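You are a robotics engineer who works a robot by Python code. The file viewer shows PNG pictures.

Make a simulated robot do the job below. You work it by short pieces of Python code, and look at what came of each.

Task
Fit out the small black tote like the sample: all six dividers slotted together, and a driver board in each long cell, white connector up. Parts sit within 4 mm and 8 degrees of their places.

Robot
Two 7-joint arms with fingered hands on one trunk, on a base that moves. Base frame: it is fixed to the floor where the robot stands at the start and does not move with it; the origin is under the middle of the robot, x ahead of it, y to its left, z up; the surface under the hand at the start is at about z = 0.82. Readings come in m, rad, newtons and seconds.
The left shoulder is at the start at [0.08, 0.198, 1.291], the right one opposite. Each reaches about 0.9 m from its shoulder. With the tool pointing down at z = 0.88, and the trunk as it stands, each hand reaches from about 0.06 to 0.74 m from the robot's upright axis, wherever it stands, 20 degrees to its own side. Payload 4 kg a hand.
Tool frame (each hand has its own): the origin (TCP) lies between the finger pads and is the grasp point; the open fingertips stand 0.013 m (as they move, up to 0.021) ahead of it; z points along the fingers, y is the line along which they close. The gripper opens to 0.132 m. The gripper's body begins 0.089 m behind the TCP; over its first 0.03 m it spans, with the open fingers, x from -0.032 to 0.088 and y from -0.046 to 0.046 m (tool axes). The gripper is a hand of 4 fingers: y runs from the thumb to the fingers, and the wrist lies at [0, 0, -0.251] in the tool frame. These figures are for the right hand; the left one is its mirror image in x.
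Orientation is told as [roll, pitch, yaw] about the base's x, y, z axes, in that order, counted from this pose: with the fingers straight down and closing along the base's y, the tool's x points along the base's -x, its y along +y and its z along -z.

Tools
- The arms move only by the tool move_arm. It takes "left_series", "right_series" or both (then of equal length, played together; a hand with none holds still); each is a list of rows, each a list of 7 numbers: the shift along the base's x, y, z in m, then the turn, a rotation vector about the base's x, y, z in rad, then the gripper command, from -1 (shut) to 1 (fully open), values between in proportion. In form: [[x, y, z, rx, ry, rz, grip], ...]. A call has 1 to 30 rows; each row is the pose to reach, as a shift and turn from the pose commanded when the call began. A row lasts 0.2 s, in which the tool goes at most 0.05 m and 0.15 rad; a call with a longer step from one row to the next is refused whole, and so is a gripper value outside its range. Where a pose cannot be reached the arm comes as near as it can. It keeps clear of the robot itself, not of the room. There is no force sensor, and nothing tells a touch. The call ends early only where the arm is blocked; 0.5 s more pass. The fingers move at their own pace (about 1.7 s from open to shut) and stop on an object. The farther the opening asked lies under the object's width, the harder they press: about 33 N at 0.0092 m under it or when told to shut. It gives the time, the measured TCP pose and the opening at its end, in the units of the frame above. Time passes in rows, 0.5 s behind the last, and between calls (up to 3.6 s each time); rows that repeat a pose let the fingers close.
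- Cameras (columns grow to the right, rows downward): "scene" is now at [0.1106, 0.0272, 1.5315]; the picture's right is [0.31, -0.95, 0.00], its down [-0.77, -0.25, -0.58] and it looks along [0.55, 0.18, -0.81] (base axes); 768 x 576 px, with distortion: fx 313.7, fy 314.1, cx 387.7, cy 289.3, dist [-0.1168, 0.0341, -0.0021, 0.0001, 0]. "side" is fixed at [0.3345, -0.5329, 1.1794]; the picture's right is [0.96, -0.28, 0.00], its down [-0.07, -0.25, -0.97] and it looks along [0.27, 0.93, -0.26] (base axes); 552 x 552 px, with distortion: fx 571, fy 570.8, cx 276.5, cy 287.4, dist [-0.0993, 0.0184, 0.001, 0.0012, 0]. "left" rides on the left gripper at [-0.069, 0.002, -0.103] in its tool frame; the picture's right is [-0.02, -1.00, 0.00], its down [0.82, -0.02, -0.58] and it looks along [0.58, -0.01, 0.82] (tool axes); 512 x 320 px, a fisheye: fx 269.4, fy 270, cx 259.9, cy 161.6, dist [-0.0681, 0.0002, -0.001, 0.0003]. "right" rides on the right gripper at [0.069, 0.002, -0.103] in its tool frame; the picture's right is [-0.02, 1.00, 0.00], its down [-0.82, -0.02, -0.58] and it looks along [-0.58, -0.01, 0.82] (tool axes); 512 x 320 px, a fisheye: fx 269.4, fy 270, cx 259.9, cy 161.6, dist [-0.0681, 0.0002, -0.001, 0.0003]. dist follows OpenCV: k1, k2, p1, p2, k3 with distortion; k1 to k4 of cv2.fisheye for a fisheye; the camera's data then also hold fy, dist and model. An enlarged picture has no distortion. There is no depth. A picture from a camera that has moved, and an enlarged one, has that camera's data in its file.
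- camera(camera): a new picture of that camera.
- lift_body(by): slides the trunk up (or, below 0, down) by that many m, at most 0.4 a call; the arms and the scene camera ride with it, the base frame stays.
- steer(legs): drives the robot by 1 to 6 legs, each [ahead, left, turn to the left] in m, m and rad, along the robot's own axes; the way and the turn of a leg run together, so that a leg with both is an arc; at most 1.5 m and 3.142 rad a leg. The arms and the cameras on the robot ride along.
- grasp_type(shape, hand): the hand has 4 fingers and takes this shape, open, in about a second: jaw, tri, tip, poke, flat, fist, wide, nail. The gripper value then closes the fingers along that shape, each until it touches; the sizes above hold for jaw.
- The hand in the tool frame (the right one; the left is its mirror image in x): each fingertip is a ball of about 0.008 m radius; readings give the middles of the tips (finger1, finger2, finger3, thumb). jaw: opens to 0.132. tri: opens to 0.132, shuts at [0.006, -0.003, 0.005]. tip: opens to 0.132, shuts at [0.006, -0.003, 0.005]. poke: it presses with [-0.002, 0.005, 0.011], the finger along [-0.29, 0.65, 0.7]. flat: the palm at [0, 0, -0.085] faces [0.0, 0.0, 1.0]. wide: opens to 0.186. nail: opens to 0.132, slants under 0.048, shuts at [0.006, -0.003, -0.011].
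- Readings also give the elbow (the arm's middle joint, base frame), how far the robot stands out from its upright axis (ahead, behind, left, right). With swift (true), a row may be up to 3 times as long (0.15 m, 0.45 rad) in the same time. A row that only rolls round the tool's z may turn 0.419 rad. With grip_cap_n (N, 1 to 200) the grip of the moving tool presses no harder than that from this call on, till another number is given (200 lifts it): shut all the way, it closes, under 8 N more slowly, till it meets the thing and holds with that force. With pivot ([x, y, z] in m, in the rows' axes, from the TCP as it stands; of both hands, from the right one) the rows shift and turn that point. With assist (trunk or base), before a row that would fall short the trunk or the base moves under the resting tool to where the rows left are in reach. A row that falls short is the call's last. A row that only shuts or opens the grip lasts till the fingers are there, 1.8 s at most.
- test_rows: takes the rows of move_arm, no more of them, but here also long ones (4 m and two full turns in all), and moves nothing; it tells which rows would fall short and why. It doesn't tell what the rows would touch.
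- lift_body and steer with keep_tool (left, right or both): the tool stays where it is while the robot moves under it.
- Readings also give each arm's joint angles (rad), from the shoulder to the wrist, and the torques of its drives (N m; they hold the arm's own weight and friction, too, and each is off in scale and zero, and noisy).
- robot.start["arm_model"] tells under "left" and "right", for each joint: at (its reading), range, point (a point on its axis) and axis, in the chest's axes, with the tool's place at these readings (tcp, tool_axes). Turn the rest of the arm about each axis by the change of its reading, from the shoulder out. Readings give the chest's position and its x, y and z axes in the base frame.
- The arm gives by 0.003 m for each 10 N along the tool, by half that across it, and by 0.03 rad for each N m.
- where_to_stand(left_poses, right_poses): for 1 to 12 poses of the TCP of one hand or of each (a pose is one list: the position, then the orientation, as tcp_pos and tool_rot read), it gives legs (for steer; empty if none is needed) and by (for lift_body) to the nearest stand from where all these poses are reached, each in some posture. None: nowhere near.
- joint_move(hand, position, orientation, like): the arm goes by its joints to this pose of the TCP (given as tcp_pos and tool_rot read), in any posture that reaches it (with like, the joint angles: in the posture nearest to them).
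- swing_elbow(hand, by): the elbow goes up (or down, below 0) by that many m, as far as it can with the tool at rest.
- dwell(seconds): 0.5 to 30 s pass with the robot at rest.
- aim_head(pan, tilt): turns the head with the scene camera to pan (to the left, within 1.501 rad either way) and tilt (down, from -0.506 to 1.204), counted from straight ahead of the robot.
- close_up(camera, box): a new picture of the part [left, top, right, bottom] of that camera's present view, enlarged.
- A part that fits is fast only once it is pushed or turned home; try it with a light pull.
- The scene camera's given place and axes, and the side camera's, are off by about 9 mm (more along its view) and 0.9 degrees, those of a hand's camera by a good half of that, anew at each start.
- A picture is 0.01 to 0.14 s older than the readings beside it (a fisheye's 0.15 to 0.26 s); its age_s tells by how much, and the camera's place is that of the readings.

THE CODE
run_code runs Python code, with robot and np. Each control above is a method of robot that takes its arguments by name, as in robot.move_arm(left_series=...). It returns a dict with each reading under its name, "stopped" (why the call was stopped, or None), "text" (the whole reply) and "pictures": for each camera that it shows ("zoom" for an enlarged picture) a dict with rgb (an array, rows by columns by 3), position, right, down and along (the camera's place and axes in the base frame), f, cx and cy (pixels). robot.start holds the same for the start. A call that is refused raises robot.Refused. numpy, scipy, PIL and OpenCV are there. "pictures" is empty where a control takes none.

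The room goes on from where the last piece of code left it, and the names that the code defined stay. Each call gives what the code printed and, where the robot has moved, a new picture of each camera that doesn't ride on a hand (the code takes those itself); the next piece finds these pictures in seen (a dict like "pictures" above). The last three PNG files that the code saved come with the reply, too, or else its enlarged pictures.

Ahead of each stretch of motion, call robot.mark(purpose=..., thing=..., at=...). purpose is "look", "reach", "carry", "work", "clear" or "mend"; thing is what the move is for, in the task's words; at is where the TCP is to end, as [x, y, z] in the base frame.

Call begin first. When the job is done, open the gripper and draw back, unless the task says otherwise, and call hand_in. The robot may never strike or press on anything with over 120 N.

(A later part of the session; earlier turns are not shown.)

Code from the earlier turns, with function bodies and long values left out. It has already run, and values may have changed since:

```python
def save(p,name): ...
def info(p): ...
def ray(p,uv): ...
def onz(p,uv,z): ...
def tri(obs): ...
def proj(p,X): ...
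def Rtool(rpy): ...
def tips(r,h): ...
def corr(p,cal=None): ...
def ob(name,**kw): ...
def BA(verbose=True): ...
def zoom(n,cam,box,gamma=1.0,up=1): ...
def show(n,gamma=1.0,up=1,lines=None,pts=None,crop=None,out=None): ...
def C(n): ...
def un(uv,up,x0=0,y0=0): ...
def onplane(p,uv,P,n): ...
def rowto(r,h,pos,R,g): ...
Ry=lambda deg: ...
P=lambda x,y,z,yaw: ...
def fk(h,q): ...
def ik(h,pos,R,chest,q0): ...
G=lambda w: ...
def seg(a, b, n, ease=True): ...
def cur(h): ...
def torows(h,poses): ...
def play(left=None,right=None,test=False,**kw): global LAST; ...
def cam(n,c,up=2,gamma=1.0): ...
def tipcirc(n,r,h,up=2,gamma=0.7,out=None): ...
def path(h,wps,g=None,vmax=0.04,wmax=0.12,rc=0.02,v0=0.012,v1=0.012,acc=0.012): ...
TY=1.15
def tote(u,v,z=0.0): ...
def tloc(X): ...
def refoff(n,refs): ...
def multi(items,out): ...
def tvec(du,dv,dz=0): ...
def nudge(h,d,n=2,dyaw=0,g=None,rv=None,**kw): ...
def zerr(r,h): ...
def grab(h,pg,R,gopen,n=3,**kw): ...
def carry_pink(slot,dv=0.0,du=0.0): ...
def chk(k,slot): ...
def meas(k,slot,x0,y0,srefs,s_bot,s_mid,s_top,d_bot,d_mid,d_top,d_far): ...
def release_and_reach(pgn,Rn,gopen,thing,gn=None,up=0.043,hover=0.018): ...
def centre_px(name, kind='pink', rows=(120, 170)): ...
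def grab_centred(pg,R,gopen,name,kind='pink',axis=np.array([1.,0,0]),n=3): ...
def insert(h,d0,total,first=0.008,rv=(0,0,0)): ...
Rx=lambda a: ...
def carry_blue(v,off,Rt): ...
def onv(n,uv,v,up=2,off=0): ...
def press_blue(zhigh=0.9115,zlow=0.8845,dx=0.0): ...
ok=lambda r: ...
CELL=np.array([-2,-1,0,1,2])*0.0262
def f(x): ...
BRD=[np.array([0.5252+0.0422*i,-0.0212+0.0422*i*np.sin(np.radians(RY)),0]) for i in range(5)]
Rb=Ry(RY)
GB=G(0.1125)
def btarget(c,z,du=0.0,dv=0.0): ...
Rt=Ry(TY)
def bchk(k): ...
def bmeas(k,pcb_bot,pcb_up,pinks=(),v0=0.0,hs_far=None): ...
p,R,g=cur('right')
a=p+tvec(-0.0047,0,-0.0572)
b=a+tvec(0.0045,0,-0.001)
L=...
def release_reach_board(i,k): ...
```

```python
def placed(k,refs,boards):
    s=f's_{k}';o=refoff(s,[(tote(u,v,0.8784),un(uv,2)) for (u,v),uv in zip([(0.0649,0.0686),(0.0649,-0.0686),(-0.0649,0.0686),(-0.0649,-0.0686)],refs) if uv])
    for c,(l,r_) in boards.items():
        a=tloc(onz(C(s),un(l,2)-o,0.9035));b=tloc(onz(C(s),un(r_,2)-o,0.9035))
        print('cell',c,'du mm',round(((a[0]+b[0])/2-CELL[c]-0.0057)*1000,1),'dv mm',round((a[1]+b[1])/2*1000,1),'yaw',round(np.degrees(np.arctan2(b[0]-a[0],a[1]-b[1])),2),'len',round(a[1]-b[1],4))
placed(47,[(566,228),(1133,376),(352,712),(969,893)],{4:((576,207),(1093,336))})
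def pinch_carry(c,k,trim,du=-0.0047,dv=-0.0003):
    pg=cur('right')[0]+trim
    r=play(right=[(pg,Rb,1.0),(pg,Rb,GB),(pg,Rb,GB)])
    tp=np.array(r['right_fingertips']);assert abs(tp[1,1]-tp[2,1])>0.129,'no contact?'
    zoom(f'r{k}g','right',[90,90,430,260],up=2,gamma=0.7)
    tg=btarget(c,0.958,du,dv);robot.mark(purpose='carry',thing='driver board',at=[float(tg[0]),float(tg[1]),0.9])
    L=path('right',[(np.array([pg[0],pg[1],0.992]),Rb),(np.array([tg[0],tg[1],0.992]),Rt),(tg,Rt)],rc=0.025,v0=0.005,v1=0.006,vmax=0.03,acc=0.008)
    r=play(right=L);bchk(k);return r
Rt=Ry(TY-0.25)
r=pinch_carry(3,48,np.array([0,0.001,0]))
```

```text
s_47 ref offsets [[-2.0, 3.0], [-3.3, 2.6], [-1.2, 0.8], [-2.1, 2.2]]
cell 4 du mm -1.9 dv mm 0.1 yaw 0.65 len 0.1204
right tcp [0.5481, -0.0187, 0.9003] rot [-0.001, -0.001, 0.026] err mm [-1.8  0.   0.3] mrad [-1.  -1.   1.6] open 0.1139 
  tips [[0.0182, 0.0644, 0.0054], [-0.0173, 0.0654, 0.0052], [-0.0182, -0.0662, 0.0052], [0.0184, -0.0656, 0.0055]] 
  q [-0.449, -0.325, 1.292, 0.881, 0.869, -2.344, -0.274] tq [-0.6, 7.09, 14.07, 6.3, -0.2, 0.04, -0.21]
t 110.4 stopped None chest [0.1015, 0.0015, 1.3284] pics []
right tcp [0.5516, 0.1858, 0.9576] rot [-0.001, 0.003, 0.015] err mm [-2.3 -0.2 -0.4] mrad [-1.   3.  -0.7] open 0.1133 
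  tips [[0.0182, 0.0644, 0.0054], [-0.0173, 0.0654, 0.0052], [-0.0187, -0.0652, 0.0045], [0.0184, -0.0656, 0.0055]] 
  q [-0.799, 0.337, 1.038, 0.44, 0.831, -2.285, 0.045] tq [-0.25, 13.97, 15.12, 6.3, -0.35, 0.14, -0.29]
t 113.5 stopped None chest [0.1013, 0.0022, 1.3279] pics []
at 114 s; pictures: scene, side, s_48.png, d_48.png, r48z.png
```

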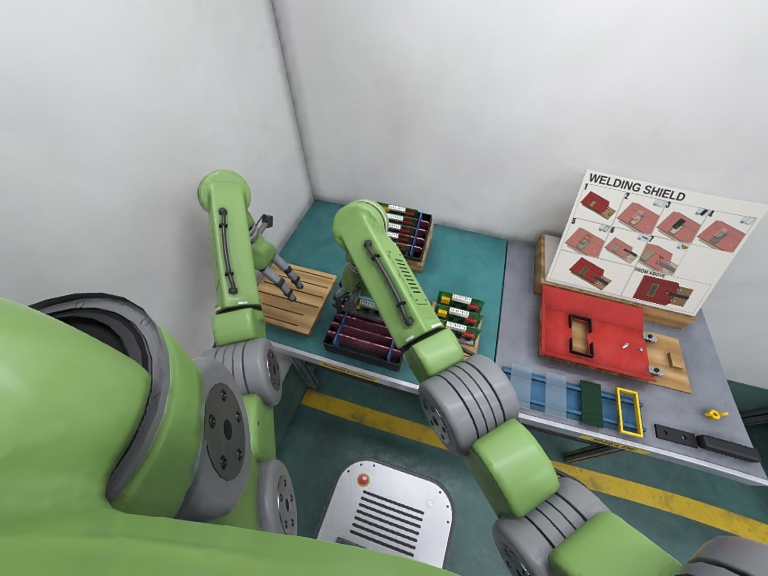

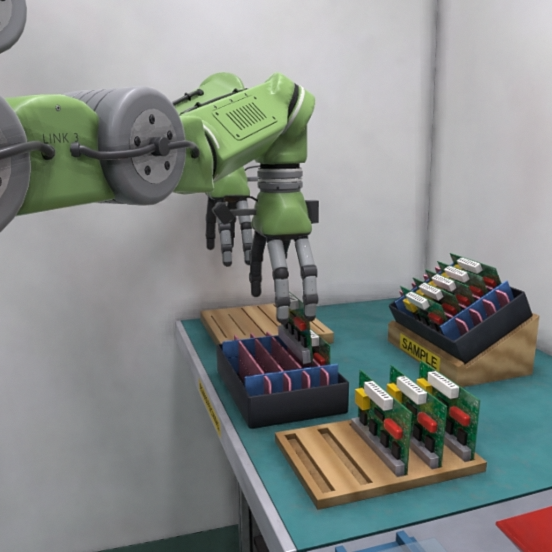

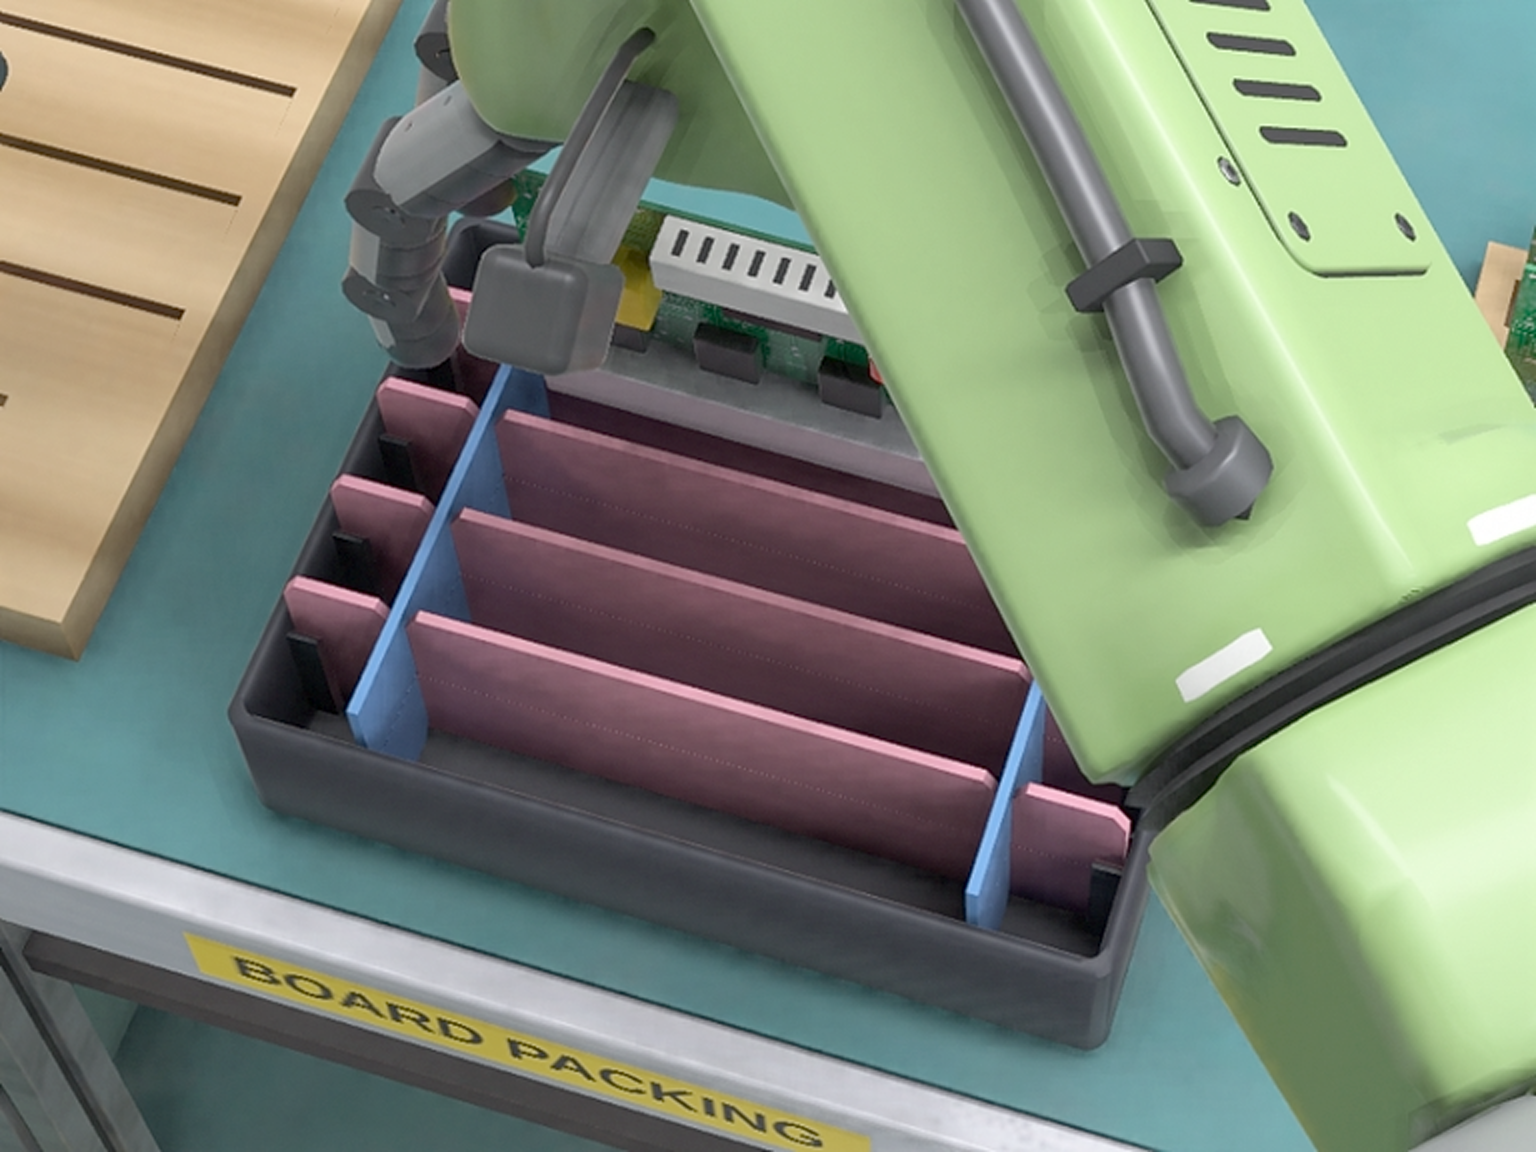

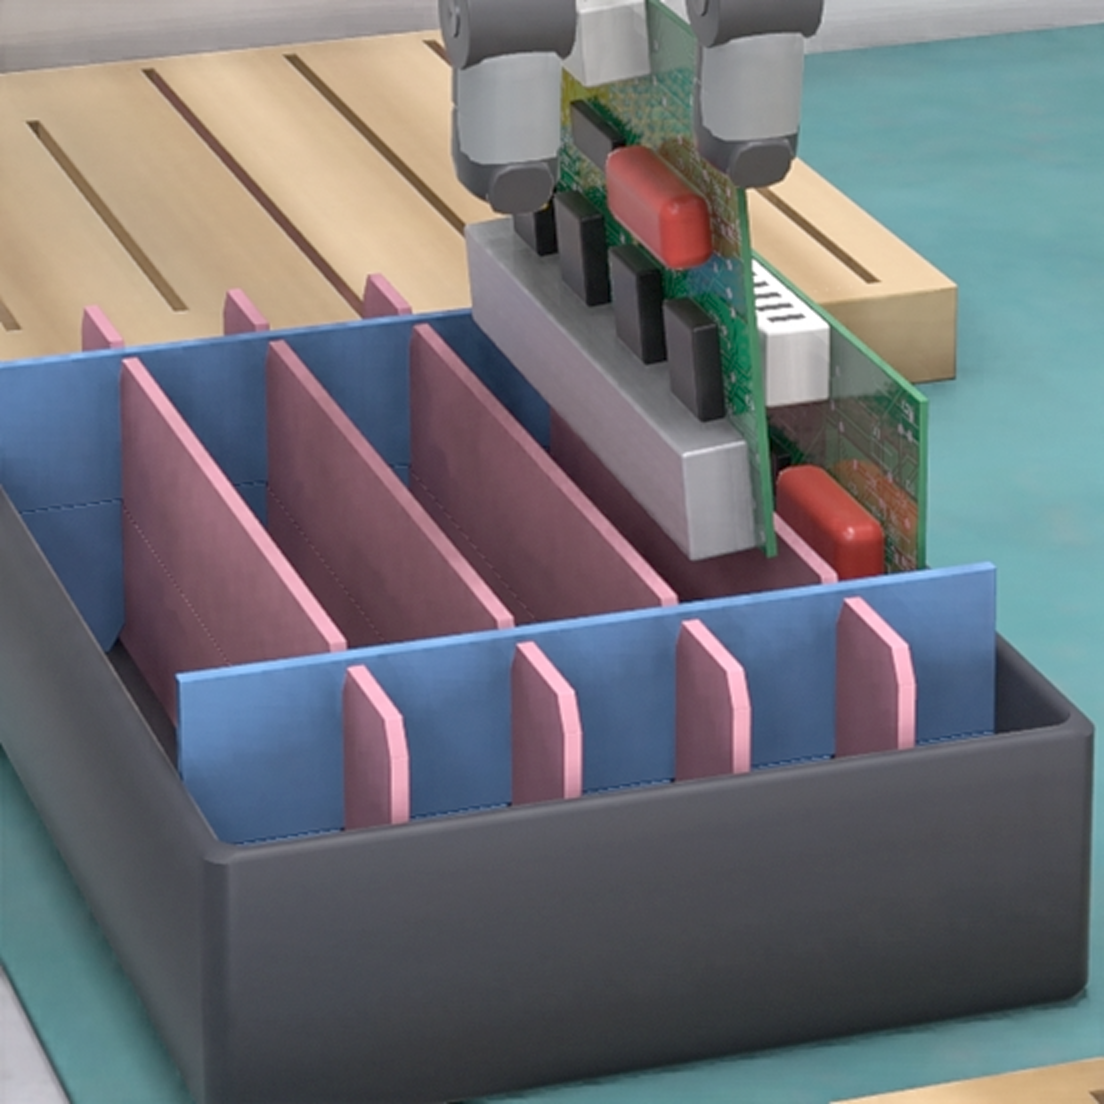

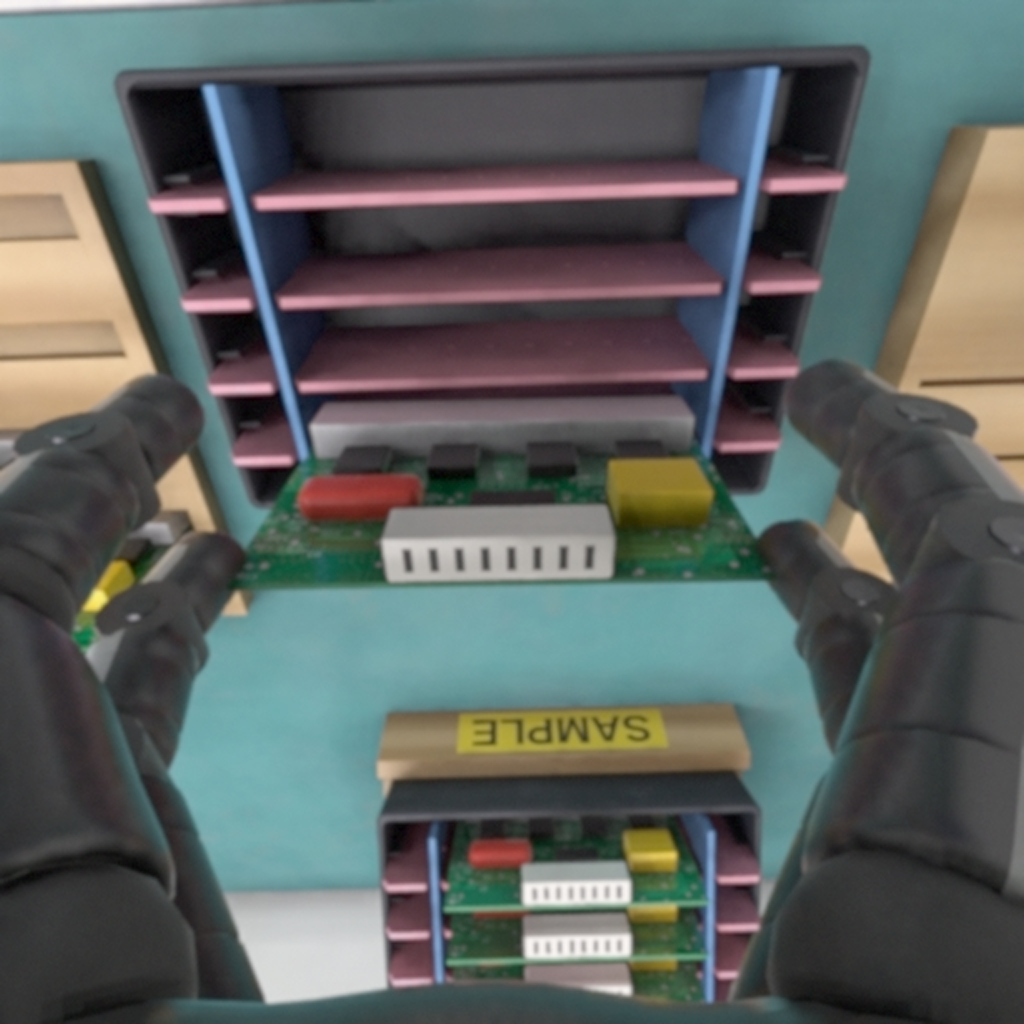

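```python
bmeas(48,(771,556),(742,200),hs_far=(473,318))
print(onv('d_48',(691,559),-0.056),CELL+0.0057)
print('board 1 top right',onv('d_48',(922,401),-0.0603),onv('d_48',(921,565),-0.0603))
```

```text
pcb bottom [ 0.0307 -0.0603  0.8816] upper [ 0.0254 -0.0603  0.9397] lean deg 5.182505750553798
heat sink far front bottom [0.02   0.056  0.8816]
pinks []
[ 0.0192 -0.056   0.8809] [-0.0467 -0.0205  0.0057  0.0319  0.0581]
board 1 top right [ 0.0553 -0.0603  0.9039] [ 0.0557 -0.0603  0.8768]
at 114 s; pictures: none, as the robot has not moved
```

```python
def set_down(du,dv,dz,right,k):
    p,R,g=cur('right');a=p+tvec(du,dv,dz);b=a+tvec(right,0,-0.001)
    L=path('right',[(p+tvec(du,dv,-0.006),R),(a,R)],rc=0.004,v0=0.006,v1=0.004,vmax=0.016,acc=0.005)+[((a+b)/2,R,g),(b,R,g)]
    r=play(right=L);zoom(f'r{k}z','right',[90,60,430,260],up=2,gamma=0.7);zoom(f'd_{k}','side',[225,300,350,425],up=2,gamma=0.7);return r
r=set_down(0.0012,0.0004,-0.0572,0.0048,49)
```

```text
right tcp [0.5581, 0.187, 0.8999] rot [-0.003, 0.001, 0.016] err mm [-1.8  0.5  0.1] mrad [-3.   1.   0.3] open 0.1134 
  tips [[0.0182, 0.0644, 0.0054], [-0.0172, 0.0645, 0.0042], [-0.0187, -0.0652, 0.0045], [0.0184, -0.0656, 0.0055]] 
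  q [-0.792, 0.36, 0.871, 0.475, 0.719, -2.105, -0.072] tq [1.09, 13.32, 14.7, 5.94, -0.33, 0.09, -0.25]
t 115.7 stopped None chest [0.1013, 0.0024, 1.3279] pics []
at 116 s; pictures: scene, side, r49z.png, d_49.png
```

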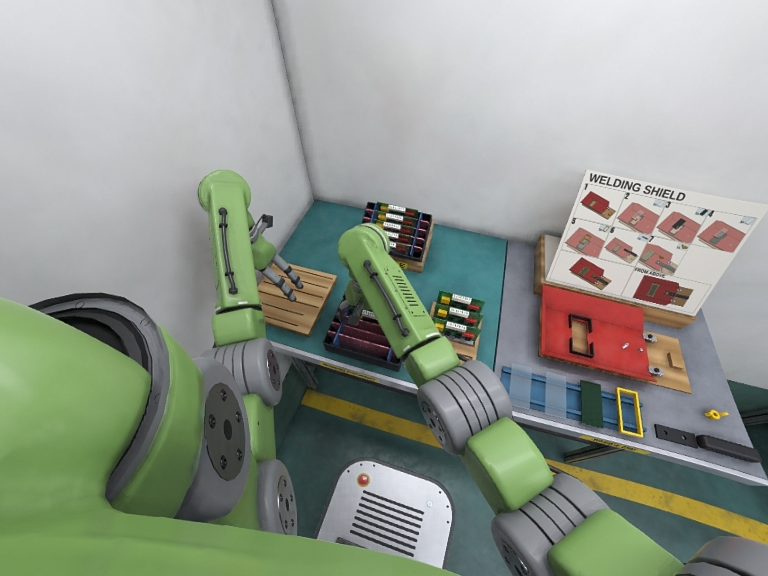

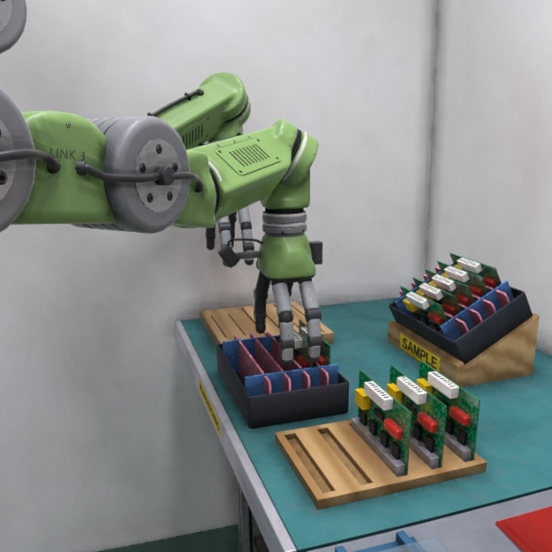

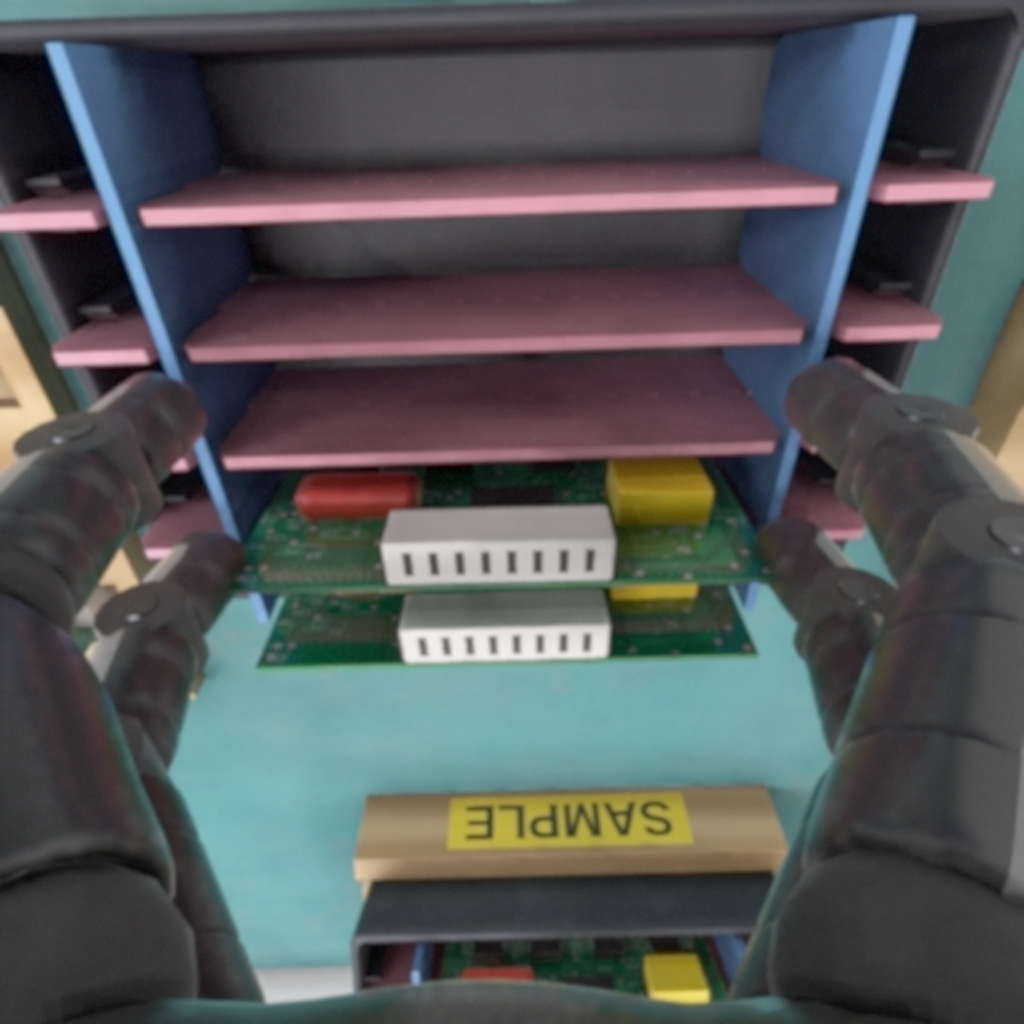

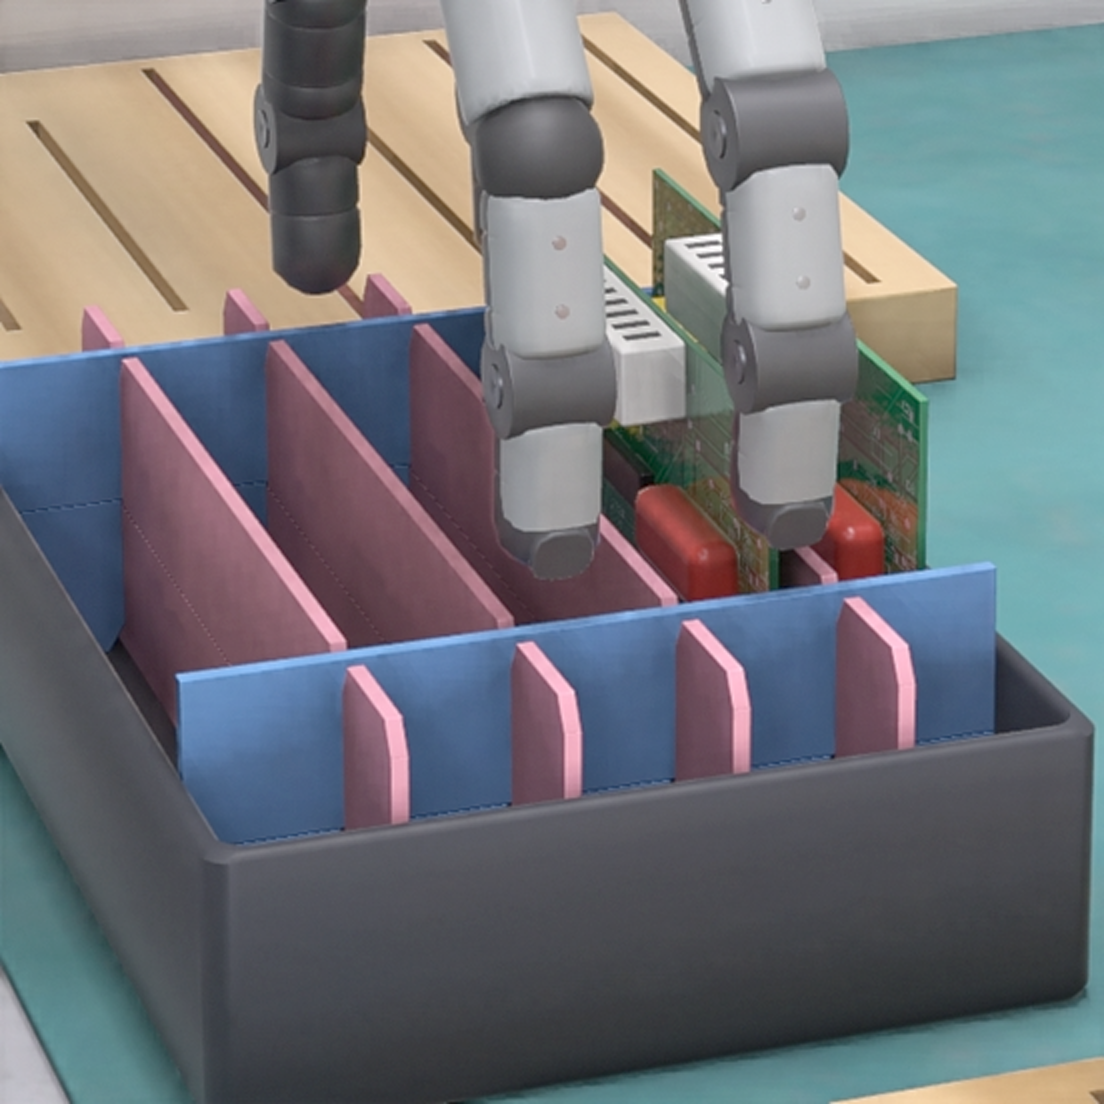

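```python
print(onv('d_49',(774,570),-0.0603))
def release_reach_board(i,k):
    p,R,g=cur('right')
    robot.mark(purpose='clear',thing='driver board',at=[float(v) for v in p+[0,0,0.04]])
    r=play(right=[(p,R,1.0),(p,R,1.0),(p,R,1.0)])
    pg=BRD[i]+tvec(-0.018,0)+[0.0005,0.0016,0.900]
    robot.mark(purpose='reach',thing='driver board',at=[float(v) for v in pg])
    L=path('right',[(np.array([p[0],p[1],0.945]),R),(np.array([pg[0],pg[1],0.945]),Rb),(pg,Rb)],rc=0.016,v0=0.006,v1=0.005,vmax=0.035,acc=0.009)
    r=play(right=L)
    zoom(f's_{k}','scene',[315,280,425,380],gamma=0.7,up=2);zoom(f'r{k}z','right',[90,90,430,260],up=2,gamma=0.7)
    zoom(f'd_{k}','side',[225,300,350,425],up=2,gamma=0.7)
    print(tips(r,'right'));return r
r=release_reach_board(2,50)
```

```text
[ 0.0312 -0.0603  0.8792]
right tcp [0.5585, 0.1868, 0.8997] rot [-0.001, 0.001, 0.015] err mm [-1.4  0.3 -0.1] mrad [-1.   1.  -0.7] open 0.1317 
  tips [[0.0177, 0.0744, 0.0044], [-0.0183, 0.0696, 0.0079], [-0.0175, -0.068, 0.0076], [0.0179, -0.0745, 0.0053]] 
  q [-0.791, 0.36, 0.869, 0.475, 0.719, -2.105, -0.073] tq [-0.27, 13.33, 14.43, 5.75, -0.21, 0.16, -0.27]
t 117.2 stopped None chest [0.1013, 0.0024, 1.3279] pics []
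right tcp [0.5915, -0.0184, 0.9008] rot [-0.002, 0.004, 0.024] err mm [-0.6 -0.5  0.8] mrad [-2.1  4.  -0.4] open 0.1316 
  tips [[0.0177, 0.0744, 0.0044], [-0.0182, 0.0741, 0.0051], [-0.0181, -0.0732, 0.006], [0.0179, -0.0745, 0.0053]] 
  q [-0.408, -0.141, 1.232, 0.719, 0.824, -2.276, -0.361] tq [-0.04, 8.43, 14.71, 5.96, -0.37, 0.09, -0.28]
t 119.8 stopped None chest [0.1007, 0.002, 1.3274] pics []
[[ 0.572   0.0555  0.8963]
 [ 0.6079  0.0561  0.8955]
 [ 0.6113 -0.0912  0.8949]
 [ 0.5754 -0.0933  0.8957]]
at 120 s; pictures: scene, side, s_50.png, r50z.png, d_50.png
```

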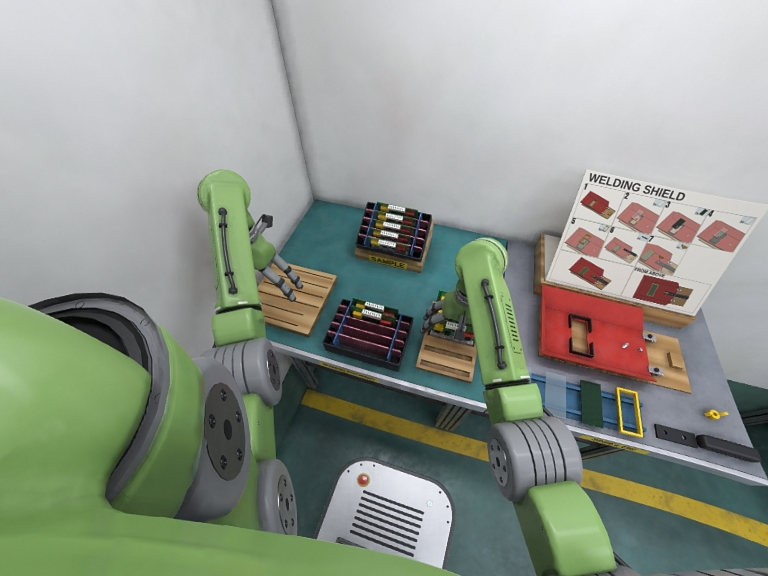

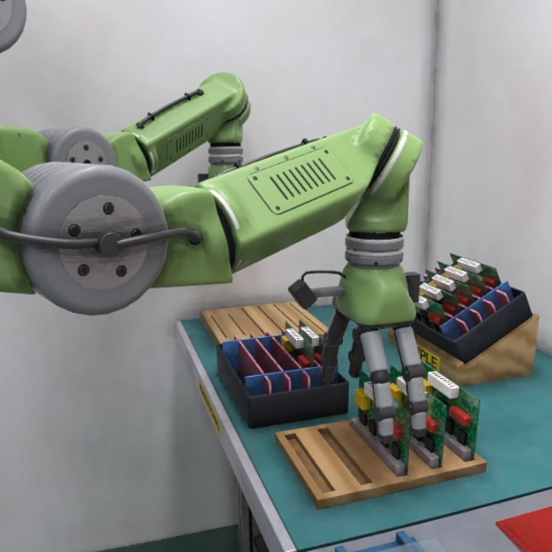

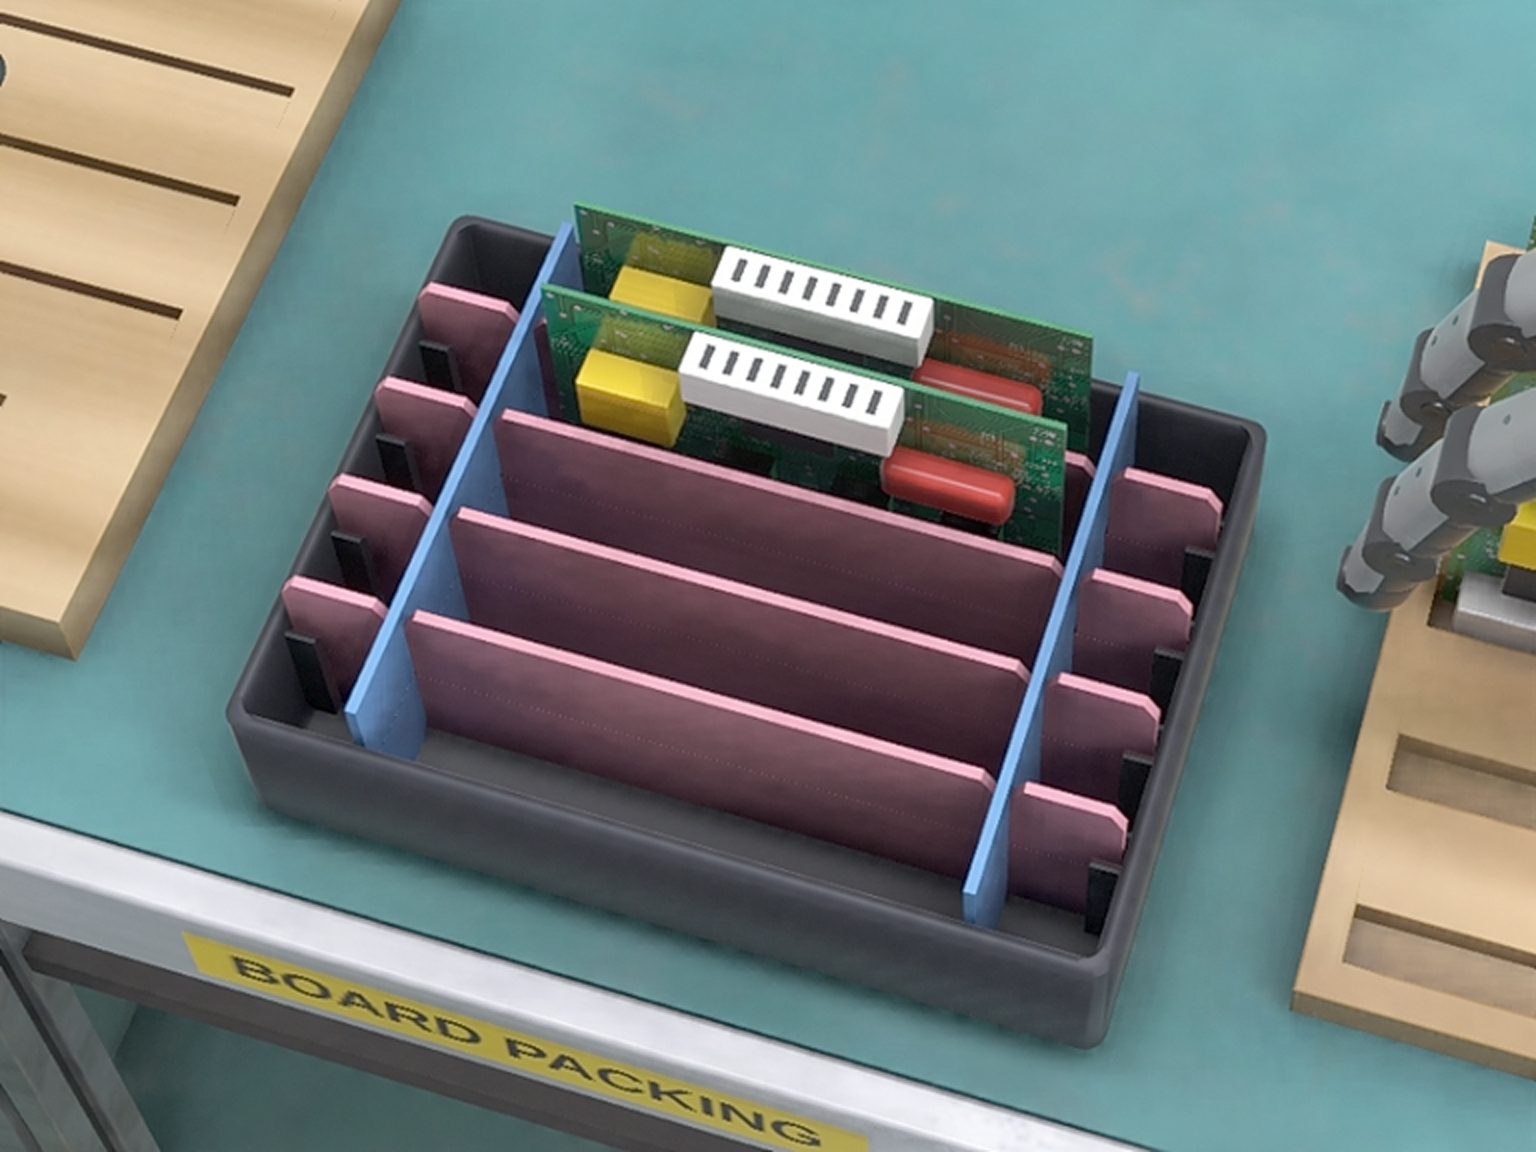

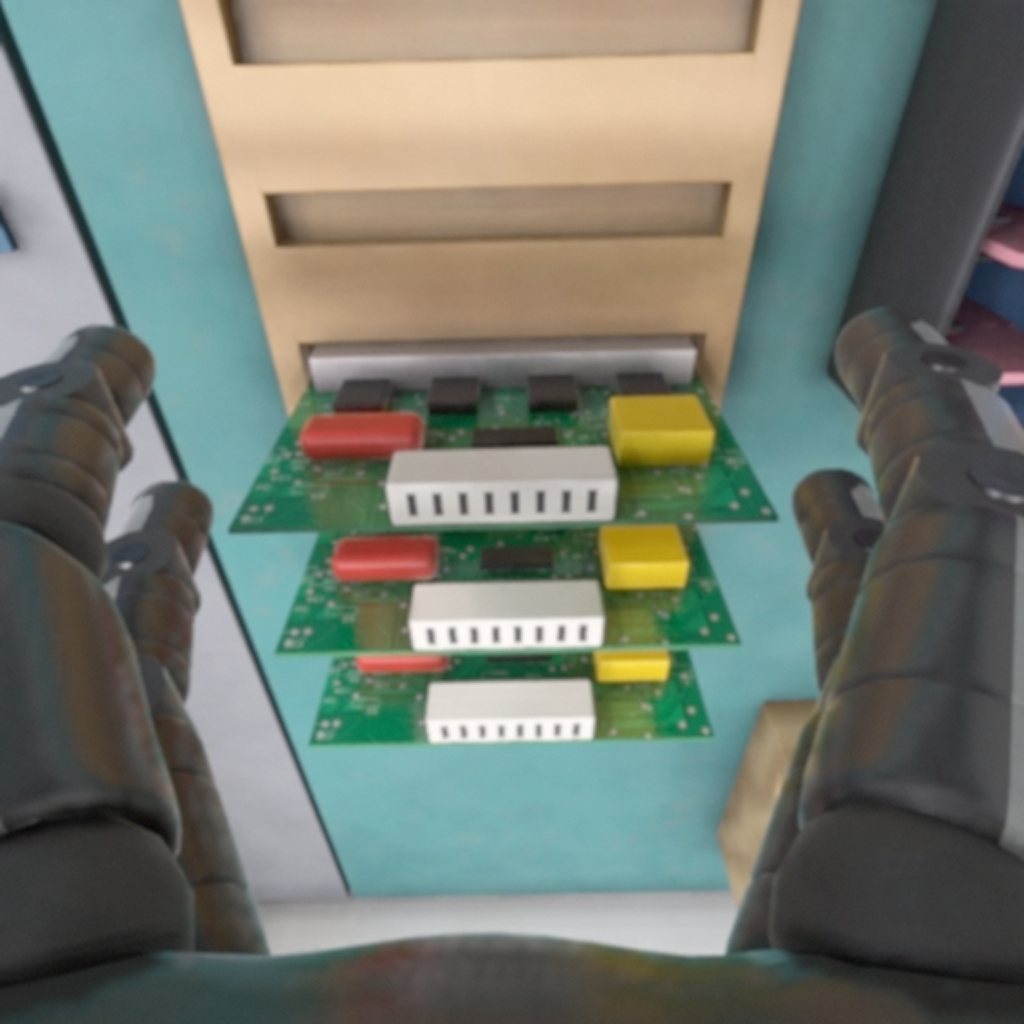

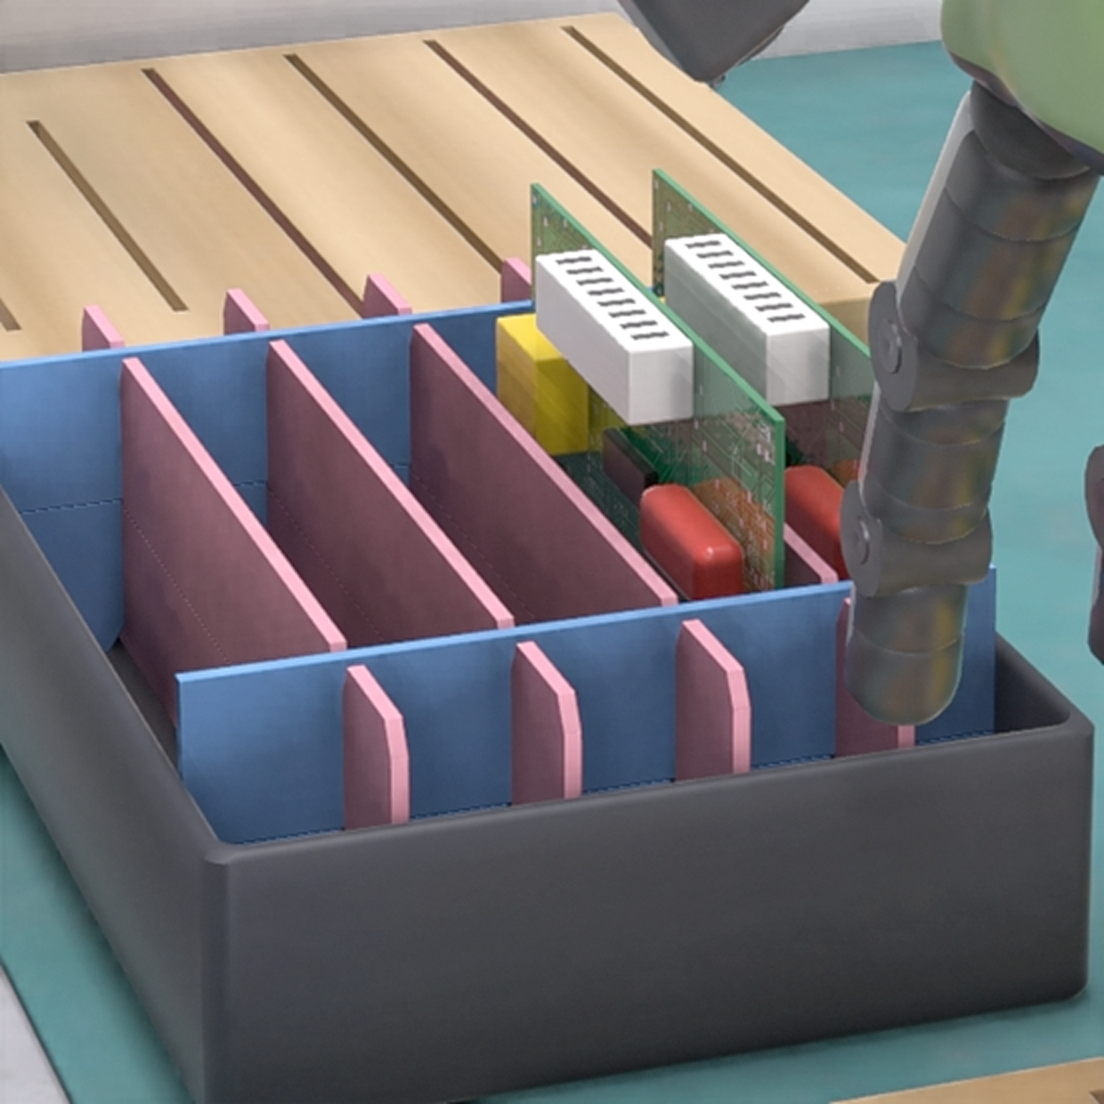

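```python
placed(50,[(566,226),(1133,374),(352,710),(969,892)],{4:((576,205),(1093,334)),3:((543,287),(1067,425))})
def pinch_carry(c,k,trim,du=-0.004,dv=0.0):
    pg=cur('right')[0]+trim
    r=play(right=([(pg,Rb,1.0)] if np.any(trim) else [])+[(pg,Rb,GB),(pg,Rb,GB)])
    tp=np.array(r['right_fingertips']);assert abs(tp[1,1]-tp[2,1])>0.129,'no contact?'
    zoom(f'r{k}g','right',[90,90,430,260],up=2,gamma=0.7)
    tg=btarget(c,0.958,du,dv);robot.mark(purpose='carry',thing='driver board',at=[float(tg[0]),float(tg[1]),0.9])
    L=path('right',[(np.array([pg[0],pg[1],0.992]),Rb),(np.array([tg[0],tg[1],0.992]),Rt),(tg,Rt)],rc=0.025,v0=0.005,v1=0.006,vmax=0.03,acc=0.008)
    r=play(right=L);zoom(f'd_{k}','side',[225,300,350,425],up=2,gamma=0.7);zoom(f'r{k}z','right',[90,60,430,260],up=2,gamma=0.7);return r
Rt=Ry(TY-0.1)
r=pinch_carry(2,51,np.zeros(3))
```

```text
s_50 ref offsets [[-1.7, 2.9], [-3.3, 2.5], [-0.7, 0.4], [-2.0, 2.2]]
cell 4 du mm -1.9 dv mm 0.2 yaw 0.65 len 0.1202
cell 3 du mm 1.1 dv mm -0.6 yaw 0.07 len 0.1204
right tcp [0.5915, -0.0181, 0.9009] rot [0.0, 0.002, 0.024] err mm [-0.6 -0.2  0.9] mrad [-0.   2.  -0.4] open 0.1138 
  tips [[0.0178, 0.0629, 0.0058], [-0.0174, 0.0662, 0.0045], [-0.0178, -0.066, 0.005], [0.0185, -0.0642, 0.0055]] 
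  q [-0.408, -0.141, 1.232, 0.719, 0.824, -2.274, -0.361] tq [0.07, 9.31, 14.89, 6.1, -0.28, 0.07, -0.24]
t 122.3 stopped None chest [0.1008, 0.002, 1.3274] pics []
right tcp [0.5271, 0.1854, 0.9576] rot [-0.002, 0.002, 0.024] err mm [-1.3 -0.3 -0.4] mrad [-2.   2.   5.7] open 0.1135 
  tips [[0.0178, 0.0629, 0.0058], [-0.0178, 0.0658, 0.0049], [-0.0176, -0.0655, 0.004], [0.0185, -0.0642, 0.0055]] 
  q [-0.834, 0.23, 1.196, 0.386, 0.826, -2.278, 0.068] tq [0.13, 12.79, 15.15, 6.35, -0.41, 0.15, -0.22]
t 125.6 stopped None chest [0.1018, 0.0023, 1.3244] pics []
at 126 s; pictures: scene, side, r51g.png, d_51.png, r51z.png
```

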